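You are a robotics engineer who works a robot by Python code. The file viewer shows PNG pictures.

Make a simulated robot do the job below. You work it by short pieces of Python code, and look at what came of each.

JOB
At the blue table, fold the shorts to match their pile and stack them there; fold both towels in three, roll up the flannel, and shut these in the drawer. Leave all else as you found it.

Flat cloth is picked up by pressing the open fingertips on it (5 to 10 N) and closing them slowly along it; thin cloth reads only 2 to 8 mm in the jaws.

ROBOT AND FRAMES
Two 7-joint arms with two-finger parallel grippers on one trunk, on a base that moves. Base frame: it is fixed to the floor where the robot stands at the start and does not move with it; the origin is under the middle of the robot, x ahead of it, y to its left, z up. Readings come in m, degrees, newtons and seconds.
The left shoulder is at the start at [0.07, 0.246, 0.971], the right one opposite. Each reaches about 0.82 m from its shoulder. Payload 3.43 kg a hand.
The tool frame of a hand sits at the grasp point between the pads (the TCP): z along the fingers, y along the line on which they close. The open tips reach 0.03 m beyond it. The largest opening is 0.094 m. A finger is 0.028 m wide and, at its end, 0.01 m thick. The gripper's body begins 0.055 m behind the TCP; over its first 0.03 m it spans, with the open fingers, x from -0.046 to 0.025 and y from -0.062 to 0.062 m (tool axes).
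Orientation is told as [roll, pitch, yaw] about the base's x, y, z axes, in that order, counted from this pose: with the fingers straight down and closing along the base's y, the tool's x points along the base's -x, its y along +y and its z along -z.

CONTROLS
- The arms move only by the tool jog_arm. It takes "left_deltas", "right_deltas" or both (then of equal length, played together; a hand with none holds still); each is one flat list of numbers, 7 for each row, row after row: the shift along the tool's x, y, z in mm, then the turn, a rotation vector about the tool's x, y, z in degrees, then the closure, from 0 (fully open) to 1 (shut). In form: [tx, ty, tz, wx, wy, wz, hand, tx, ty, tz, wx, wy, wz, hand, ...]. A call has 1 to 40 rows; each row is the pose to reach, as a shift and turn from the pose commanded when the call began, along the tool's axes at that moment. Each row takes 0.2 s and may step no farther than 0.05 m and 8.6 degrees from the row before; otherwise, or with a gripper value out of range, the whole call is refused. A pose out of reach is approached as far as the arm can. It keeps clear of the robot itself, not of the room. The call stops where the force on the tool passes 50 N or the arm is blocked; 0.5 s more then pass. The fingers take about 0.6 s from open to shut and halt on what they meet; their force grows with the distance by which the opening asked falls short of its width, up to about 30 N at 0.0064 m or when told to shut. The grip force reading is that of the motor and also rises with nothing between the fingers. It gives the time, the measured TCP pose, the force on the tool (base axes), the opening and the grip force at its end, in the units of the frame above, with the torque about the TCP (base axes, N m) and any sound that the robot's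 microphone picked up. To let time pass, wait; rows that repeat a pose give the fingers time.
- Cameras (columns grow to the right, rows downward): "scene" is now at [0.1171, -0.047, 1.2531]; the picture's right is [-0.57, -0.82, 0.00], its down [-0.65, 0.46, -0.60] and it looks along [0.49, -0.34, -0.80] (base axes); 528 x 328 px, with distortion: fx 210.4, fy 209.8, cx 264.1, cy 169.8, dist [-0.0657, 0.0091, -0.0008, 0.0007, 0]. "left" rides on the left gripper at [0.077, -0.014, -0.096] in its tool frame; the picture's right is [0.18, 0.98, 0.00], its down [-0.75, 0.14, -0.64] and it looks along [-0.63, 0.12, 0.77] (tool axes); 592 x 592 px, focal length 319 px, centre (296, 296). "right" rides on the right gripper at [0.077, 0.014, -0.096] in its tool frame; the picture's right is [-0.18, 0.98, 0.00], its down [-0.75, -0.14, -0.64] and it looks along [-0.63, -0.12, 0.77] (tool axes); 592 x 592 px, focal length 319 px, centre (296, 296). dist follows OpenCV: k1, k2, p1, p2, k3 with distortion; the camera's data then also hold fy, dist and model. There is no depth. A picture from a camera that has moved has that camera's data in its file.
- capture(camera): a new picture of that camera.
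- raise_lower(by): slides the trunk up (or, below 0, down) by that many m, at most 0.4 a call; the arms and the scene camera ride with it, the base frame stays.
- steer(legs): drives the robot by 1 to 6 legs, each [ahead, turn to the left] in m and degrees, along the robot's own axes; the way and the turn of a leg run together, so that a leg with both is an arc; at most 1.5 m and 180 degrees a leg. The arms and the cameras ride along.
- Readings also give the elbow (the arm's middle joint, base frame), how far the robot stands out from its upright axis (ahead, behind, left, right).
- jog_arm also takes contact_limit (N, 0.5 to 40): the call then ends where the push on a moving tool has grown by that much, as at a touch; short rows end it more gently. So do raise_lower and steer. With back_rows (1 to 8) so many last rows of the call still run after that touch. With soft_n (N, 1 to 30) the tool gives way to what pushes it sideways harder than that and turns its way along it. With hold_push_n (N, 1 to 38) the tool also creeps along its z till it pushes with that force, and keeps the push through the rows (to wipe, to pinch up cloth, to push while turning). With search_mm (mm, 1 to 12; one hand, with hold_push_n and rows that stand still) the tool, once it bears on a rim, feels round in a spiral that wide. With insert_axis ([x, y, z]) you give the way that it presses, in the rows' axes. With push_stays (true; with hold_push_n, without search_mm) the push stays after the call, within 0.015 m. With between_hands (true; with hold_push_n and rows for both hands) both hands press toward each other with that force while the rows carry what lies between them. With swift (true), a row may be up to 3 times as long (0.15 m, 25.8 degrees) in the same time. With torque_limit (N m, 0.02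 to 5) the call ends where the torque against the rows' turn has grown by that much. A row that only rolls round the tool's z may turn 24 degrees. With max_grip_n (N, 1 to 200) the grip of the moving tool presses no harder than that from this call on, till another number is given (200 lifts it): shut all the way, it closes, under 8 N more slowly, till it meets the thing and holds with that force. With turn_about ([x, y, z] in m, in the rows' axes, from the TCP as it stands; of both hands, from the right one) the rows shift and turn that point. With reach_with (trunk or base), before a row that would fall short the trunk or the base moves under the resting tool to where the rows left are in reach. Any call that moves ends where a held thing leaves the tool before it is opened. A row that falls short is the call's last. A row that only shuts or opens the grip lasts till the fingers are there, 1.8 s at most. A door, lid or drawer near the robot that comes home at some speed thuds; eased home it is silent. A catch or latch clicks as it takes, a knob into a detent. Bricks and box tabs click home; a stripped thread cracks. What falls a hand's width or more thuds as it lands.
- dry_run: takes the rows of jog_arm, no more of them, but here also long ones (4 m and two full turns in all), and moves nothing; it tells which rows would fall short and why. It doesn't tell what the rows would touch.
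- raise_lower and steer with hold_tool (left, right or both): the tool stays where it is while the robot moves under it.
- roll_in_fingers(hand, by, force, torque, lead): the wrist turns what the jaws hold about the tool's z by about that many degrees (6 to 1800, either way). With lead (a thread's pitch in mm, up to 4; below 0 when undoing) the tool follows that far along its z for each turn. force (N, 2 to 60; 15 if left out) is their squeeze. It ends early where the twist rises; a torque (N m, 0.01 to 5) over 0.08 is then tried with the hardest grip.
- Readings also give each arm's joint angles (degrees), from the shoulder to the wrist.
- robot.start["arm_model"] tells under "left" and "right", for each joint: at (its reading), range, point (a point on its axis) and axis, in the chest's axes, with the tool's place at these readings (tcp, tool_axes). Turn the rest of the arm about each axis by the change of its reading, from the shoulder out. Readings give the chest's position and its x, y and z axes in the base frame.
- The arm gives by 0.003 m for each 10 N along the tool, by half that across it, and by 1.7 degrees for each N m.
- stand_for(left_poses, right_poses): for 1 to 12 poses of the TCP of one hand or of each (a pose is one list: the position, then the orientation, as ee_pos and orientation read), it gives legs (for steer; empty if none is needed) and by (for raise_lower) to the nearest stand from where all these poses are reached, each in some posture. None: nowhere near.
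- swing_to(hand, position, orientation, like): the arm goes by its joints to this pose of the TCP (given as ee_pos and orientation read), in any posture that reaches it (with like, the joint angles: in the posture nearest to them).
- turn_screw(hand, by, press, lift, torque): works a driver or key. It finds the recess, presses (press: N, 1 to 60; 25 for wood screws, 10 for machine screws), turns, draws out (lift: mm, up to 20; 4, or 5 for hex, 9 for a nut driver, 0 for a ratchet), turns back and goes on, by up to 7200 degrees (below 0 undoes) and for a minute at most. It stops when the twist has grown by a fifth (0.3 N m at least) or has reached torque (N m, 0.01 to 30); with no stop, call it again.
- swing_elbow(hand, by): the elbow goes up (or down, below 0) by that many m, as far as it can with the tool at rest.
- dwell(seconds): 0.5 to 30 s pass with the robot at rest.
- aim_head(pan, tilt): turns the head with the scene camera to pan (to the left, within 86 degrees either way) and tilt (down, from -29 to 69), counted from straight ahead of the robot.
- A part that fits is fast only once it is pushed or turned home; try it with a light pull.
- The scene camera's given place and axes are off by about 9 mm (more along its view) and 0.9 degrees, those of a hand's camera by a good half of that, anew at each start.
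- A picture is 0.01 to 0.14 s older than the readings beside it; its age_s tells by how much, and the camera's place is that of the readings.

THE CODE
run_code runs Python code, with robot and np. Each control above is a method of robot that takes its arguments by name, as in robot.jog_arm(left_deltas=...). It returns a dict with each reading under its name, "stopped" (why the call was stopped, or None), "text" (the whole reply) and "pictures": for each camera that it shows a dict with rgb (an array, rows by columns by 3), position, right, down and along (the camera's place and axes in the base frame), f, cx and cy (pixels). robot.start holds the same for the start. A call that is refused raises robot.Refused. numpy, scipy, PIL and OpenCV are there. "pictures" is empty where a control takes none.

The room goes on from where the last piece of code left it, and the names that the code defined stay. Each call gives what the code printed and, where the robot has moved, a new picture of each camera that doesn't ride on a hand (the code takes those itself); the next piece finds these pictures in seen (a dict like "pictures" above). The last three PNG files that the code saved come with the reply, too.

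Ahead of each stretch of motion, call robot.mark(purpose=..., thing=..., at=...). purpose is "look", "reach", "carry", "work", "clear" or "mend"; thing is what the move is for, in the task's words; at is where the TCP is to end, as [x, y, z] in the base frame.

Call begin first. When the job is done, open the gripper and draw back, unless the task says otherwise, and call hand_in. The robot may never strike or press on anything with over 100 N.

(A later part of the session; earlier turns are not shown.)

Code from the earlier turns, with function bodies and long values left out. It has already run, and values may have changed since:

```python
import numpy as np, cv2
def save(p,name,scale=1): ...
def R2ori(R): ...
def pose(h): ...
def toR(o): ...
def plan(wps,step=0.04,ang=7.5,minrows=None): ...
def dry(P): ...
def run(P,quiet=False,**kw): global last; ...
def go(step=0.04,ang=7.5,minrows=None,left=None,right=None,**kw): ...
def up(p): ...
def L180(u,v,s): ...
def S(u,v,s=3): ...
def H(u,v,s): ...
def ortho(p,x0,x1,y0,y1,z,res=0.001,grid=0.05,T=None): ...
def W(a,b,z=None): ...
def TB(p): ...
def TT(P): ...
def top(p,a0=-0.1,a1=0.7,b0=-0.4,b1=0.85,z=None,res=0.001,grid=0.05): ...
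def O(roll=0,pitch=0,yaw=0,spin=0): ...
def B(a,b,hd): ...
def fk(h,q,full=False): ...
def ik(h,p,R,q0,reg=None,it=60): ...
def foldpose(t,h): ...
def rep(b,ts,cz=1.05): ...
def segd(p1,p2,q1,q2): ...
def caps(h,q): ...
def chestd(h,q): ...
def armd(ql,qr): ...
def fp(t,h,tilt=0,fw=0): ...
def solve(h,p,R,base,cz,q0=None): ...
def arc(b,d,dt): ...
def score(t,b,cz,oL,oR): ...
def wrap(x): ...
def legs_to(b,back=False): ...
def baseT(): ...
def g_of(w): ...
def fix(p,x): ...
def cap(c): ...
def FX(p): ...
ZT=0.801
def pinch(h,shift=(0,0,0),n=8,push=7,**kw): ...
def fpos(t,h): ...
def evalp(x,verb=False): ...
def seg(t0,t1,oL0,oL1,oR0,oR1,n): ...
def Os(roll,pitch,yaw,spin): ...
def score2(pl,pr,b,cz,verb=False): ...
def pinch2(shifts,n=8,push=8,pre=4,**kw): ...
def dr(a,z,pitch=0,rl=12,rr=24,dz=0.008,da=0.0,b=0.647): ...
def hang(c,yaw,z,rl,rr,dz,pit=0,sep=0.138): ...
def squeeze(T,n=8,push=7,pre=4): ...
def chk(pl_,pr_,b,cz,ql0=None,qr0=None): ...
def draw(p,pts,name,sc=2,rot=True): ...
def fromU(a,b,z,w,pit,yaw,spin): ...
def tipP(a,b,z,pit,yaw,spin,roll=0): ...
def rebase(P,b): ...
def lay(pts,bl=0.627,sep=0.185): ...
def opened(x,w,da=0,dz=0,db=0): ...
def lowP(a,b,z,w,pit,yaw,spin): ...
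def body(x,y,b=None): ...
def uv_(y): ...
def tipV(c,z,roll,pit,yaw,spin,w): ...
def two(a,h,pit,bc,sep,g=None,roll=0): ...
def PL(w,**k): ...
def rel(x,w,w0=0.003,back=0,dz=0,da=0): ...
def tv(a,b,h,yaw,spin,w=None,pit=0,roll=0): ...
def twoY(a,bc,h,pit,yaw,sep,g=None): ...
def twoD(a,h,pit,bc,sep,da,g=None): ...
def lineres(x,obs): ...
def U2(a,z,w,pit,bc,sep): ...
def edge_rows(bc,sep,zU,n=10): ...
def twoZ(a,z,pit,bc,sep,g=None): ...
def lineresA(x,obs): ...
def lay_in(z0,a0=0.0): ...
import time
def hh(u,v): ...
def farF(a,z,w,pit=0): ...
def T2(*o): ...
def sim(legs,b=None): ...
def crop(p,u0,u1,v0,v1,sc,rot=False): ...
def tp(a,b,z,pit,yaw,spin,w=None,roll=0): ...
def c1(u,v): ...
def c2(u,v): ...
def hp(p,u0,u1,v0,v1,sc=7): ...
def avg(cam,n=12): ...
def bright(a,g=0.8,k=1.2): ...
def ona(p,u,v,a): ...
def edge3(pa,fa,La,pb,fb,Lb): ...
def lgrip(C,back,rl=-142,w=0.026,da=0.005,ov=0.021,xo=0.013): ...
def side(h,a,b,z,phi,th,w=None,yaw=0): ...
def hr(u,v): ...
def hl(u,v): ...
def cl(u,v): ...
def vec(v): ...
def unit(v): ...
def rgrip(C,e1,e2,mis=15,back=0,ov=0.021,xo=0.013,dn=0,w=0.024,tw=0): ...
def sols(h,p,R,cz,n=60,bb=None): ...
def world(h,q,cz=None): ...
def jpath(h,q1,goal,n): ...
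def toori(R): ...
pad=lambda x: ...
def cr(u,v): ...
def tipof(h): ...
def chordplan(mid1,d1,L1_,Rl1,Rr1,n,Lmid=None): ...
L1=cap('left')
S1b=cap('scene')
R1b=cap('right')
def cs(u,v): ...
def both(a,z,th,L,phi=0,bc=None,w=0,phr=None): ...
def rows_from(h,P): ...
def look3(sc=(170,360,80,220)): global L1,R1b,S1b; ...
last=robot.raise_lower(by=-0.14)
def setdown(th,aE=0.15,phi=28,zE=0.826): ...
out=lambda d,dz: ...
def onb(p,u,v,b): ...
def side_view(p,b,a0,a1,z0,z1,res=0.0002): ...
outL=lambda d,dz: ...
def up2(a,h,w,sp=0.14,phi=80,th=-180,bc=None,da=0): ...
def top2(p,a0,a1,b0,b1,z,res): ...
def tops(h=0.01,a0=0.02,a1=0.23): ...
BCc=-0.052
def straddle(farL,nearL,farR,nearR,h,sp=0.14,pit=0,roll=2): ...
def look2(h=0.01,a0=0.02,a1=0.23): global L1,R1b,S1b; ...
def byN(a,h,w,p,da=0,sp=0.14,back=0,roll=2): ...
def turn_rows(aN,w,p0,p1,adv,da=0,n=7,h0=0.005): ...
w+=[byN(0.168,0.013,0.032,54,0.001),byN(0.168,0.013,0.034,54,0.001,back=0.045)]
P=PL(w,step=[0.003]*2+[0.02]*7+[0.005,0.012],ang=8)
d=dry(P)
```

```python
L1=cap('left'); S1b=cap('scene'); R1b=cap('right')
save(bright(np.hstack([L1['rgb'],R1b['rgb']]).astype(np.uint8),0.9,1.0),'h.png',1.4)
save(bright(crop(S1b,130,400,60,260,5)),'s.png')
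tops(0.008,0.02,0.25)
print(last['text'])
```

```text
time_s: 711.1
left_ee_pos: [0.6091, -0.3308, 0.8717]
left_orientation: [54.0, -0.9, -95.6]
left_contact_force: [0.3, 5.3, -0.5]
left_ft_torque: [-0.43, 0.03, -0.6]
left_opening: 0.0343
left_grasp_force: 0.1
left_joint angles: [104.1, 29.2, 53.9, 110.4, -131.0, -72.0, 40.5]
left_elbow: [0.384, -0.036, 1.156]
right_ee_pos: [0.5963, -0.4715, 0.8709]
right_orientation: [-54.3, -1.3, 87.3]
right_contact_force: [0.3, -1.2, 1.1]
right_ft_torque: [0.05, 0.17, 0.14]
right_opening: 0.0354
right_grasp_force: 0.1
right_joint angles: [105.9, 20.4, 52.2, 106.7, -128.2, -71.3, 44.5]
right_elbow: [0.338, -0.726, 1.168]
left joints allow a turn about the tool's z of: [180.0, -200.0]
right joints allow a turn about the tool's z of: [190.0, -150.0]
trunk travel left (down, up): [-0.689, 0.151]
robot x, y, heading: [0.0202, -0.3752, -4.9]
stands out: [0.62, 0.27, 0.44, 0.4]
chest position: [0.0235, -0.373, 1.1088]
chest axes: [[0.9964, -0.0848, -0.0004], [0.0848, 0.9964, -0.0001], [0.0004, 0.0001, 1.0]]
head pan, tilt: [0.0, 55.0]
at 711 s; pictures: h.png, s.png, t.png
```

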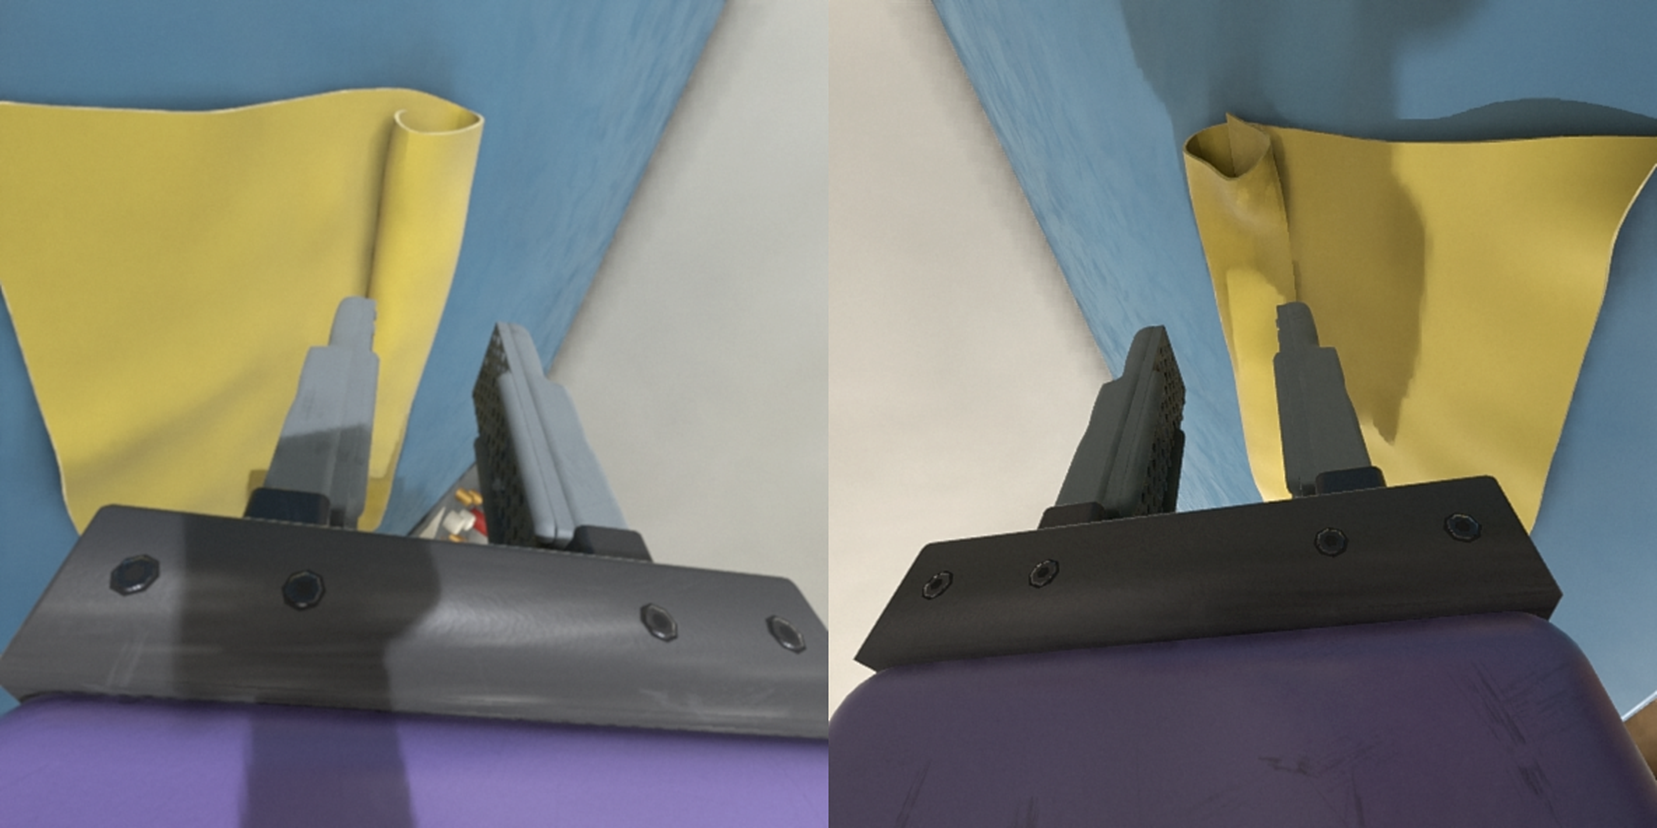

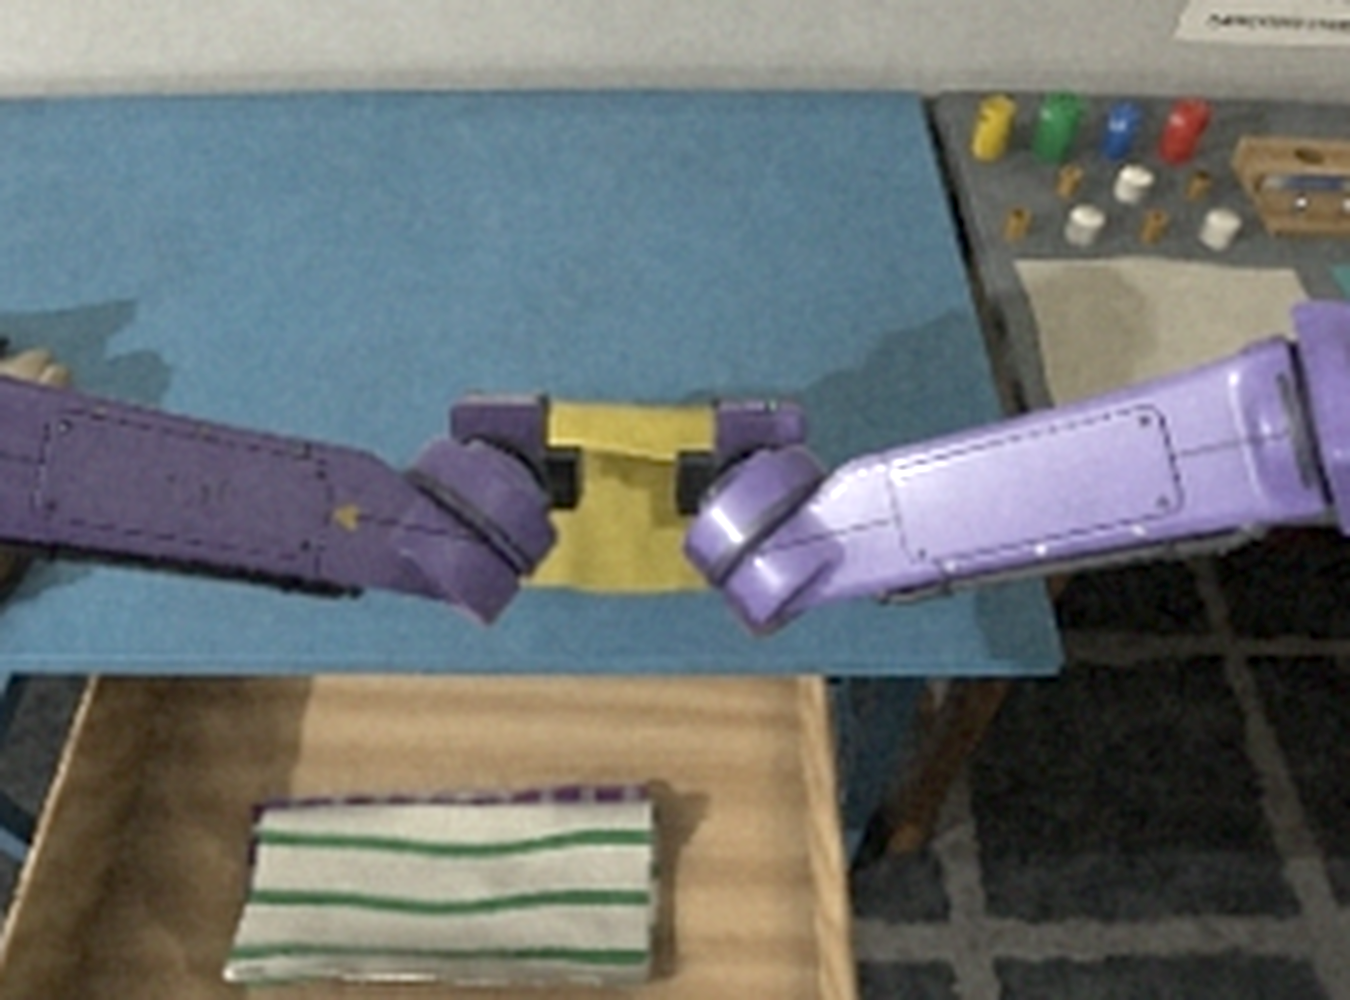

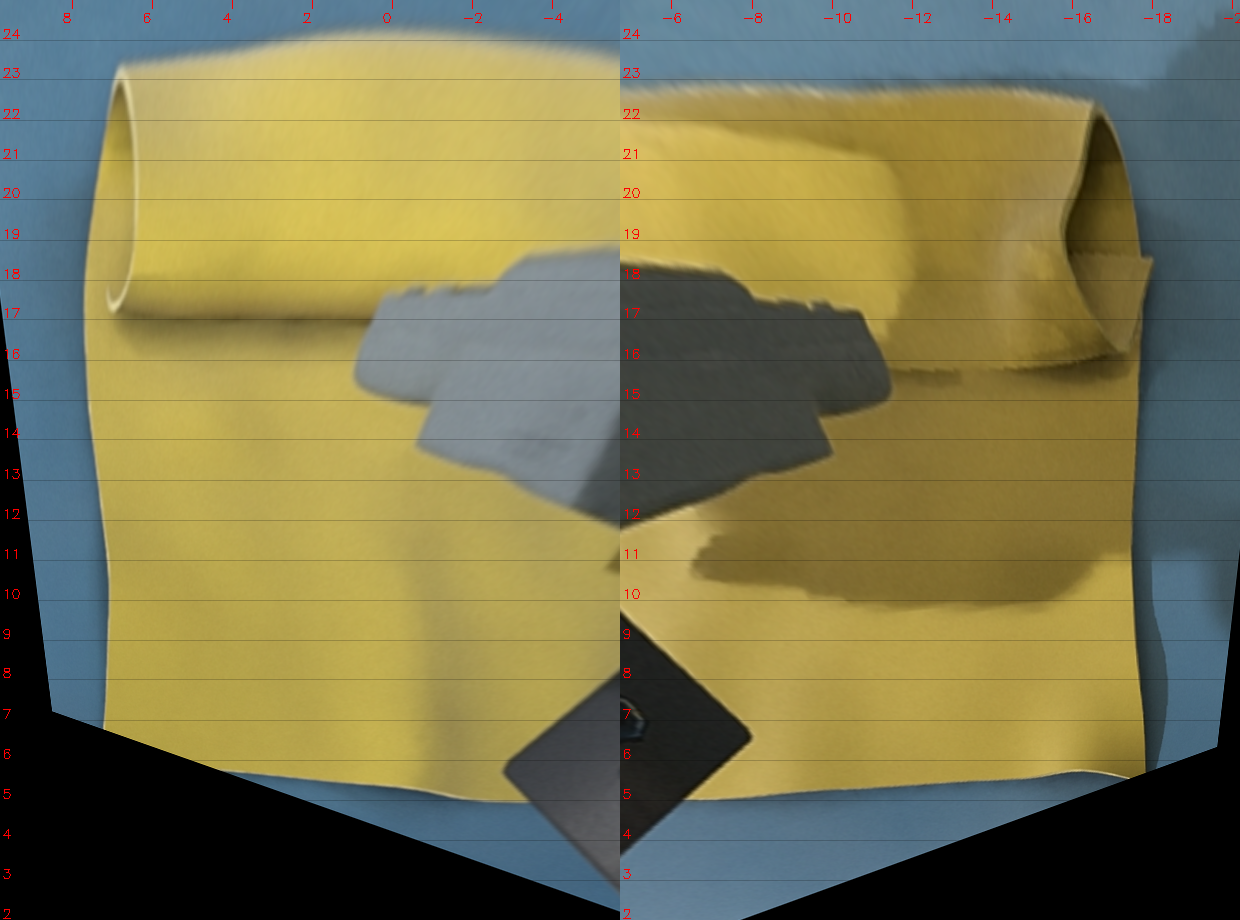

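```python
print('cams',TB(L1['position']),TB(R1b['position']))
save(np.vstack([side_view(L1,0.071,0.12,0.25,ZT-0.012,ZT+0.04,0.00012),side_view(R1b,-0.176,0.12,0.25,ZT-0.012,ZT+0.04,0.00012)]),'t.png')
save(bright(np.hstack([crop(L1,250,370,40,240,5,False),crop(R1b,230,350,60,260,5,False)]),0.9,1.0),'h.png')
```

```text
cams [0.035 0.095 0.913] [ 0.026 -0.207  0.913]
at 711 s; pictures: t.png, h.png
```

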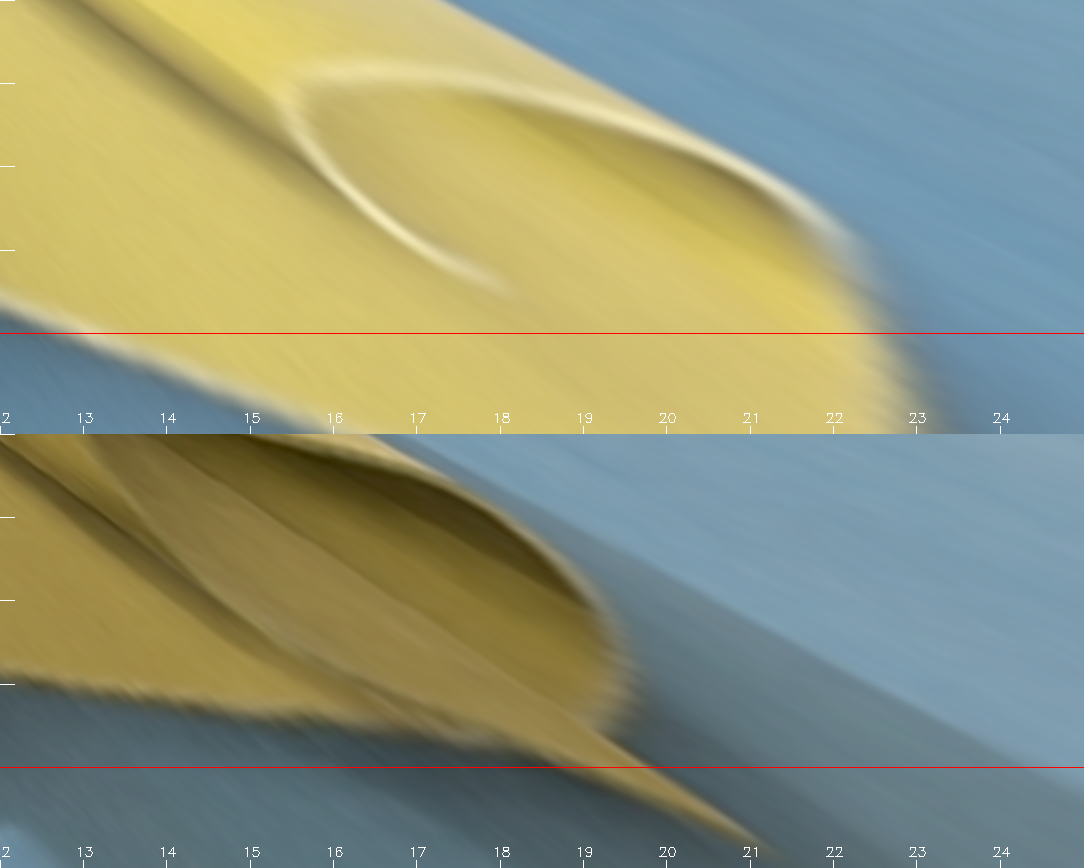

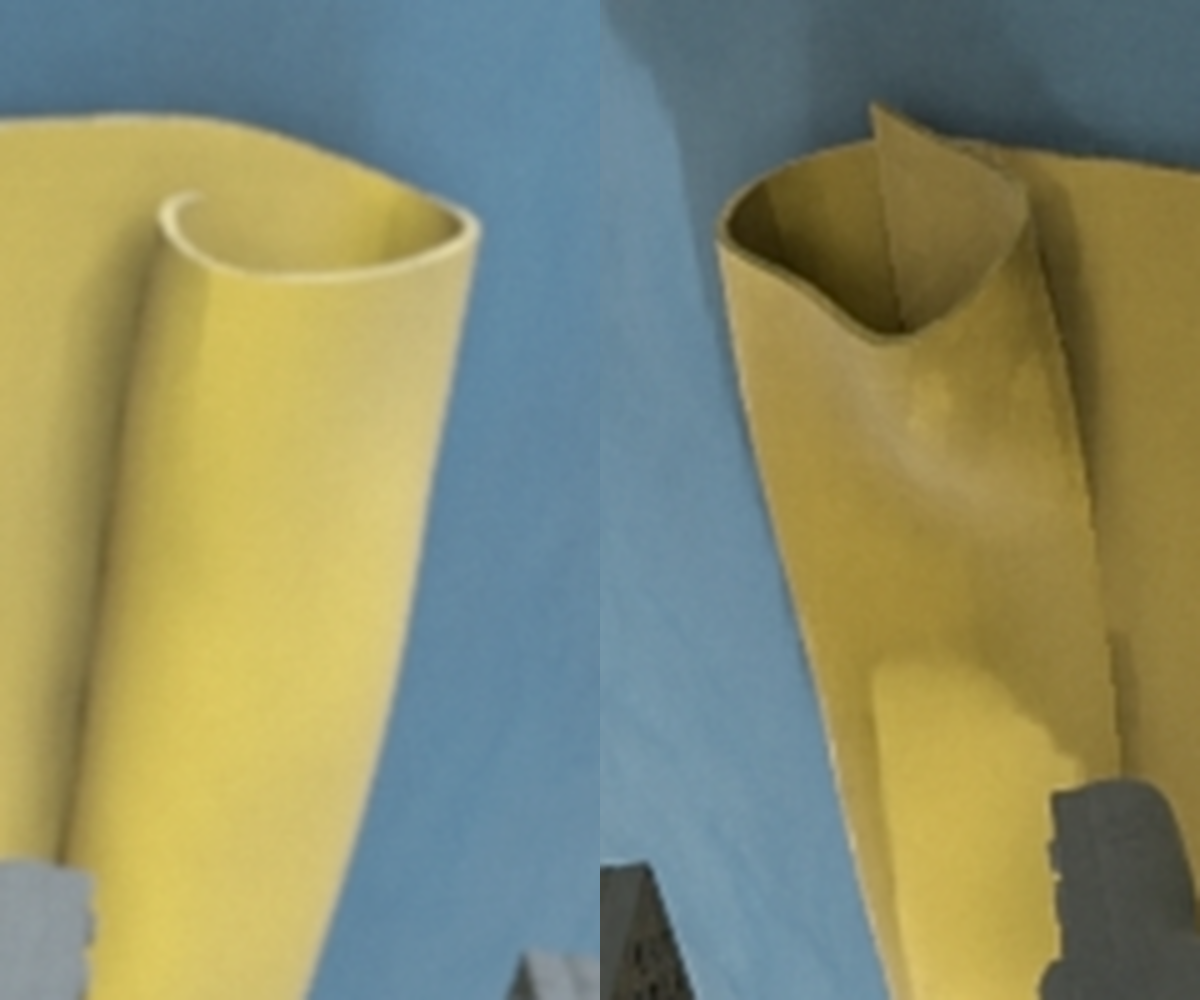

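```python
def fg(aF,hF,w,p,da=0,sp=0.13,roll=2):
    "by the inner tip of the FAR finger (a,h); p = lean toward me"
    c,s_=np.cos(np.radians(p)),np.sin(np.radians(p)); ac=aF-w/2*c; hc=hF-w/2*s_
    return tp(ac+da,BCc+sp/2,ZT+hc,-p,0,-90,w,roll=-roll),tp(ac-da,BCc-sp/2,ZT+hc,-p,0,90,w,roll=roll)
w1=[fg(0.205,0.075,0.055,22,0.003),fg(0.219,0.044,0.068,4,0.004)]
P=PL(w1+[fg(0.219,0.009,0.068,4,0.004),fg(0.205,0.008,0.022,8,0.002)])
d=dry(P)
P=PL(w1)
if 'short' not in d['text']:
    robot.mark(purpose='reach',thing='flannel',at=[float(x) for x in P['left'][-1][0]])
    run(P); look3(); tops(0.013,0.08,0.27)
    print(TB(L1['position']),TB(R1b['position']))
```

```text
DRY 10 rows: every row is in reach
stopped None; time_s 713.8; 
left [0.6781, -0.3401, 0.8727] [4.3, -2.4, -94.7] F [-0.2, 0.3, -0.7] open 0.0677 grip 0.0 q [96.5, 10.8, 66.2, 52.1, -46.8, -85.1, -27.2]
right [0.6595, -0.4716, 0.8731] [-4.0, -1.7, 86.0] F [0.3, 0.2, -0.1] open 0.0683 grip 0.1 q [95.9, 4.3, 66.2, 48.1, -45.6, -86.6, -25.1]
base [0.0202, -0.3752, -4.9] chest [0.0232, -0.373, 1.1093] out [0.7, 0.27, 0.35, 0.32] head [0.0, 55.0]
EXTRA ["left joints allow a turn about the tool's z of: [150.0, -230.0]", "right joints allow a turn about the tool's z of: [220.0, -150.0]"]
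[0.165 0.092 0.961] [ 0.154 -0.202  0.971]
at 714 s; pictures: scene, h.png, s.png, t.png
```

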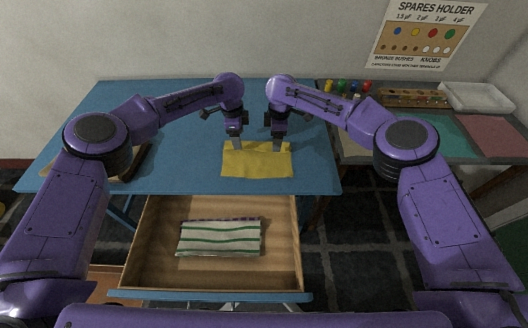

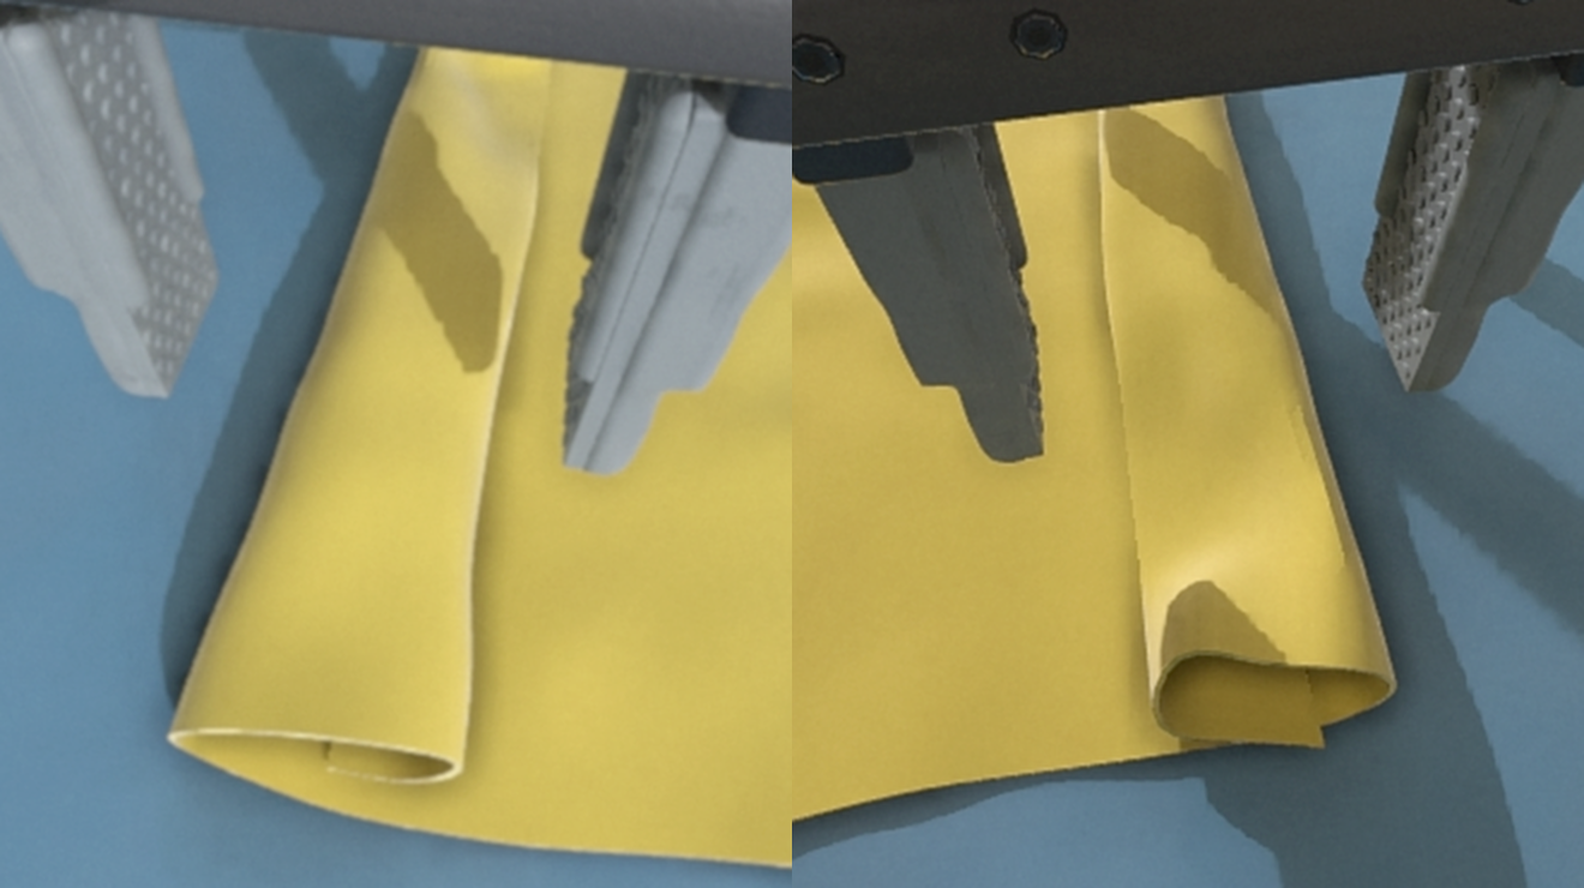

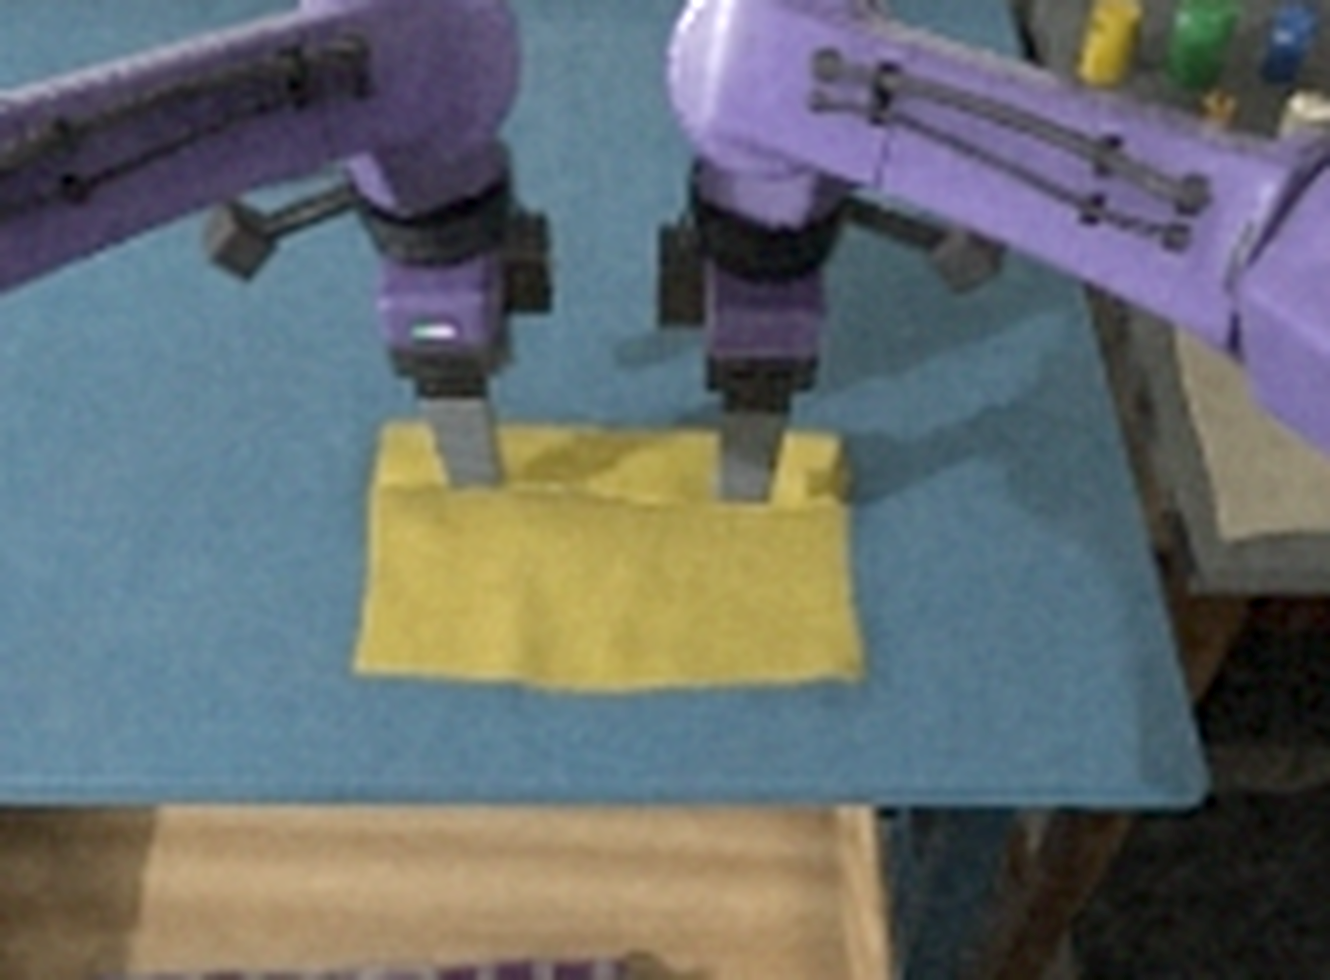

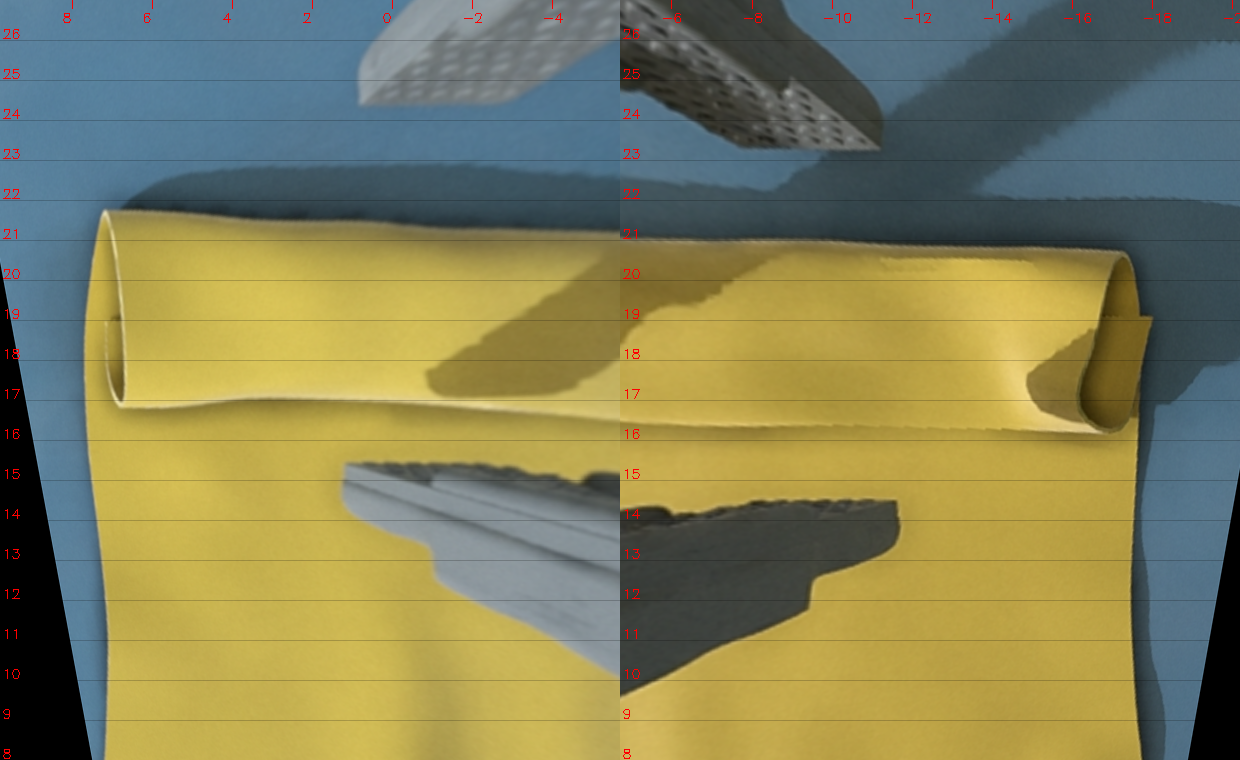

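```python
P=PL([fg(0.219,0.0097,0.066,4,0.003),fg(0.211,0.008,0.046,4,0.003),fg(0.207,0.008,0.023,8,0.002)],minrows=[3,3,6])
robot.mark(purpose='work',thing='flannel',at=[float(x) for x in P['left'][-1][0]])
run(P); look3(); tops(0.013,0.03,0.25)
```

```text
stopped None; time_s 718.1; 
left [0.6839, -0.3407, 0.8369] [7.8, -1.9, -94.8] F [-0.3, 0.7, -0.4] open 0.0214 grip 0.1 q [93.3, 10.6, 65.0, 52.5, -53.7, -77.7, -28.1]
right [0.6701, -0.4727, 0.8366] [-7.9, -2.0, 85.7] F [-0.5, 0.4, 0.2] open 0.0224 grip 0.6 q [92.0, 3.8, 65.8, 47.0, -53.0, -78.9, -26.7]
base [0.0202, -0.3752, -4.9] chest [0.0233, -0.3731, 1.1098] out [0.7, 0.27, 0.35, 0.32] head [0.0, 55.0]
EXTRA ["left joints allow a turn about the tool's z of: [150.0, -230.0]", "right joints allow a turn about the tool's z of: [220.0, -150.0]"]
at 718 s; pictures: scene, h.png, s.png, t.png
```

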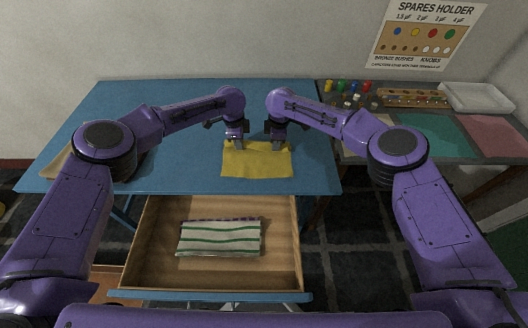

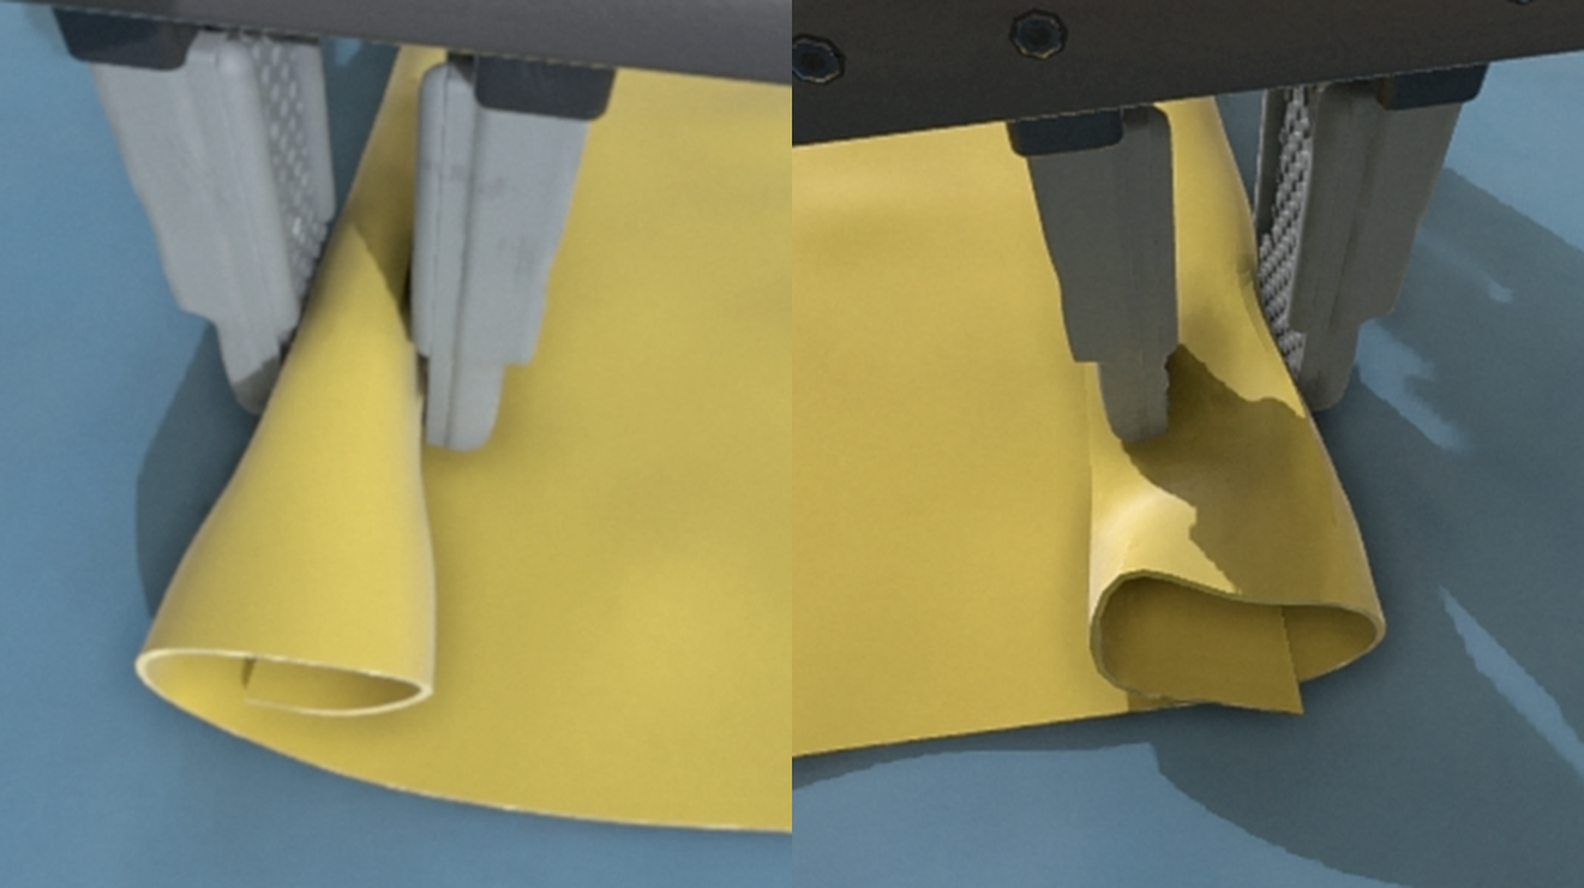

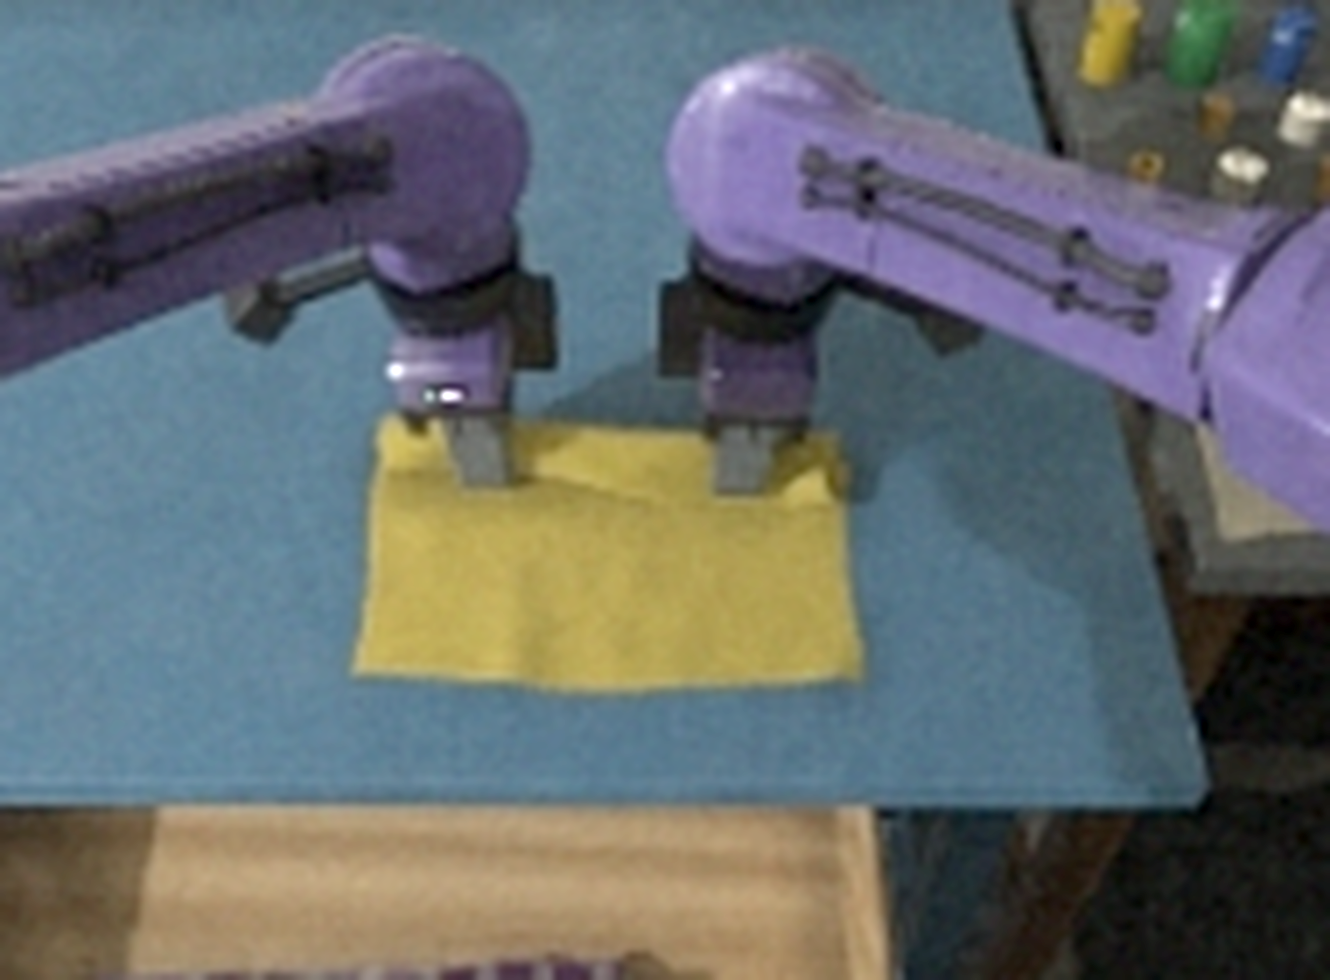

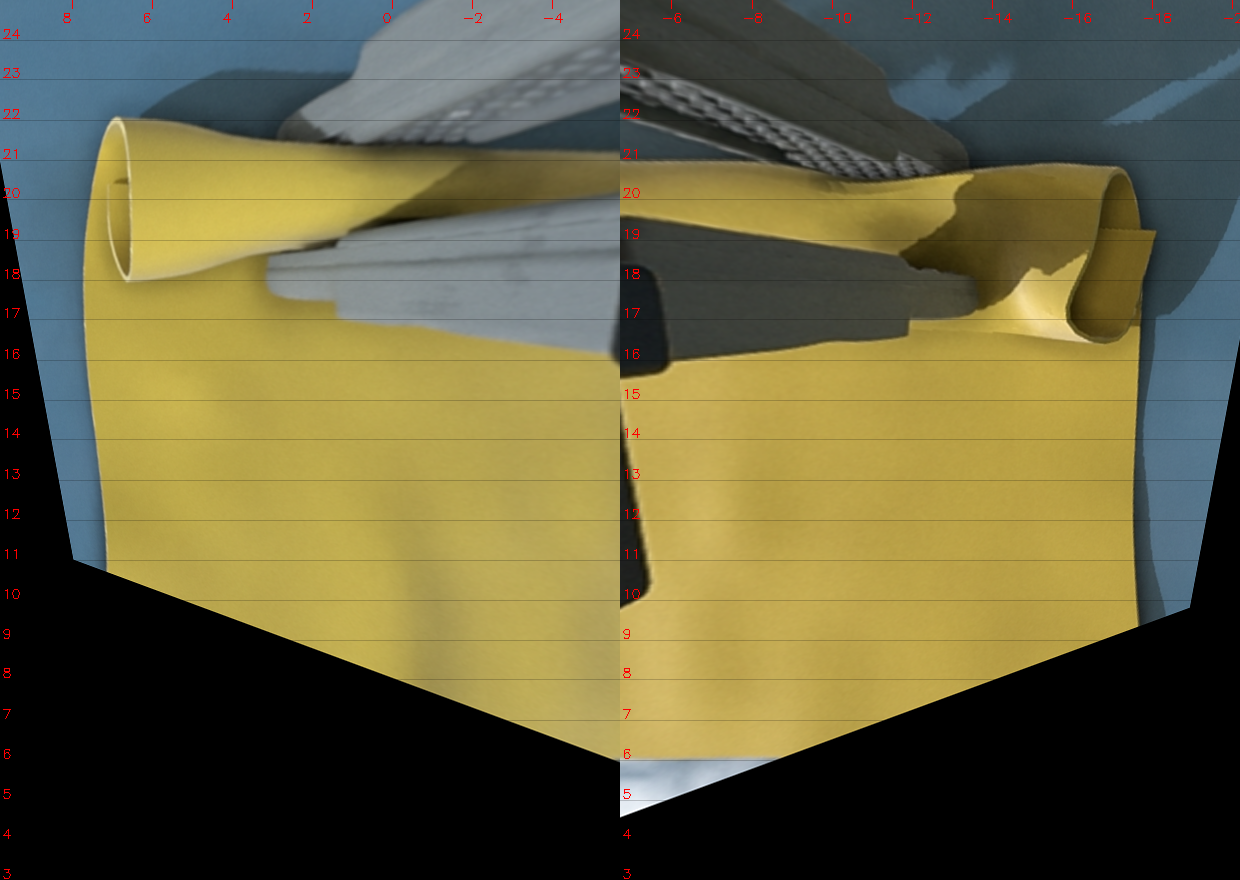

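```python
def fg2(L,R,sp=0.13,roll=2,bc=None):
    "each hand by the inner tip of its far finger: (a,h,w,lean)"
    bc=BCc if bc is None else bc; out=[]
    for (aF,hF,w,p),sg in ((L,1),(R,-1)):
        c,s_=np.cos(np.radians(p)),np.sin(np.radians(p))
        out.append(tp(aF-w/2*c,bc+sg*sp/2,ZT+hF-w/2*s_,-p,0,-90*sg,w,roll=-roll*sg))
    return tuple(out)
P=PL([fg2((0.200,0.014,0.026,6),(0.196,0.011,0.024,5)),fg2((0.186,0.015,0.036,4),(0.183,0.010,0.028,3)),fg2((0.172,0.014,0.048,3),(0.170,0.010,0.036,2))],minrows=[3,3,3])
run(P); look3(); tops(0.011,0.05,0.25)
```

```text
stopped None; time_s 720.5; 
left [0.6372, -0.3376, 0.8433] [3.3, -1.9, -94.3] F [0.2, 0.5, -0.7] open 0.0476 grip 0.0 q [97.3, 16.4, 63.9, 66.6, -51.8, -79.9, -20.4]
right [0.631, -0.4693, 0.84] [-2.3, -2.0, 85.8] F [0.2, 0.0, -0.7] open 0.0364 grip 0.1 q [95.1, 8.1, 64.7, 57.6, -48.6, -82.1, -21.6]
base [0.0202, -0.3752, -4.9] chest [0.0234, -0.373, 1.1094] out [0.66, 0.27, 0.38, 0.34] head [0.0, 55.0]
EXTRA ["left joints allow a turn about the tool's z of: [160.0, -230.0]", "right joints allow a turn about the tool's z of: [230.0, -160.0]"]
at 720 s; pictures: scene, h.png, s.png, t.png
```

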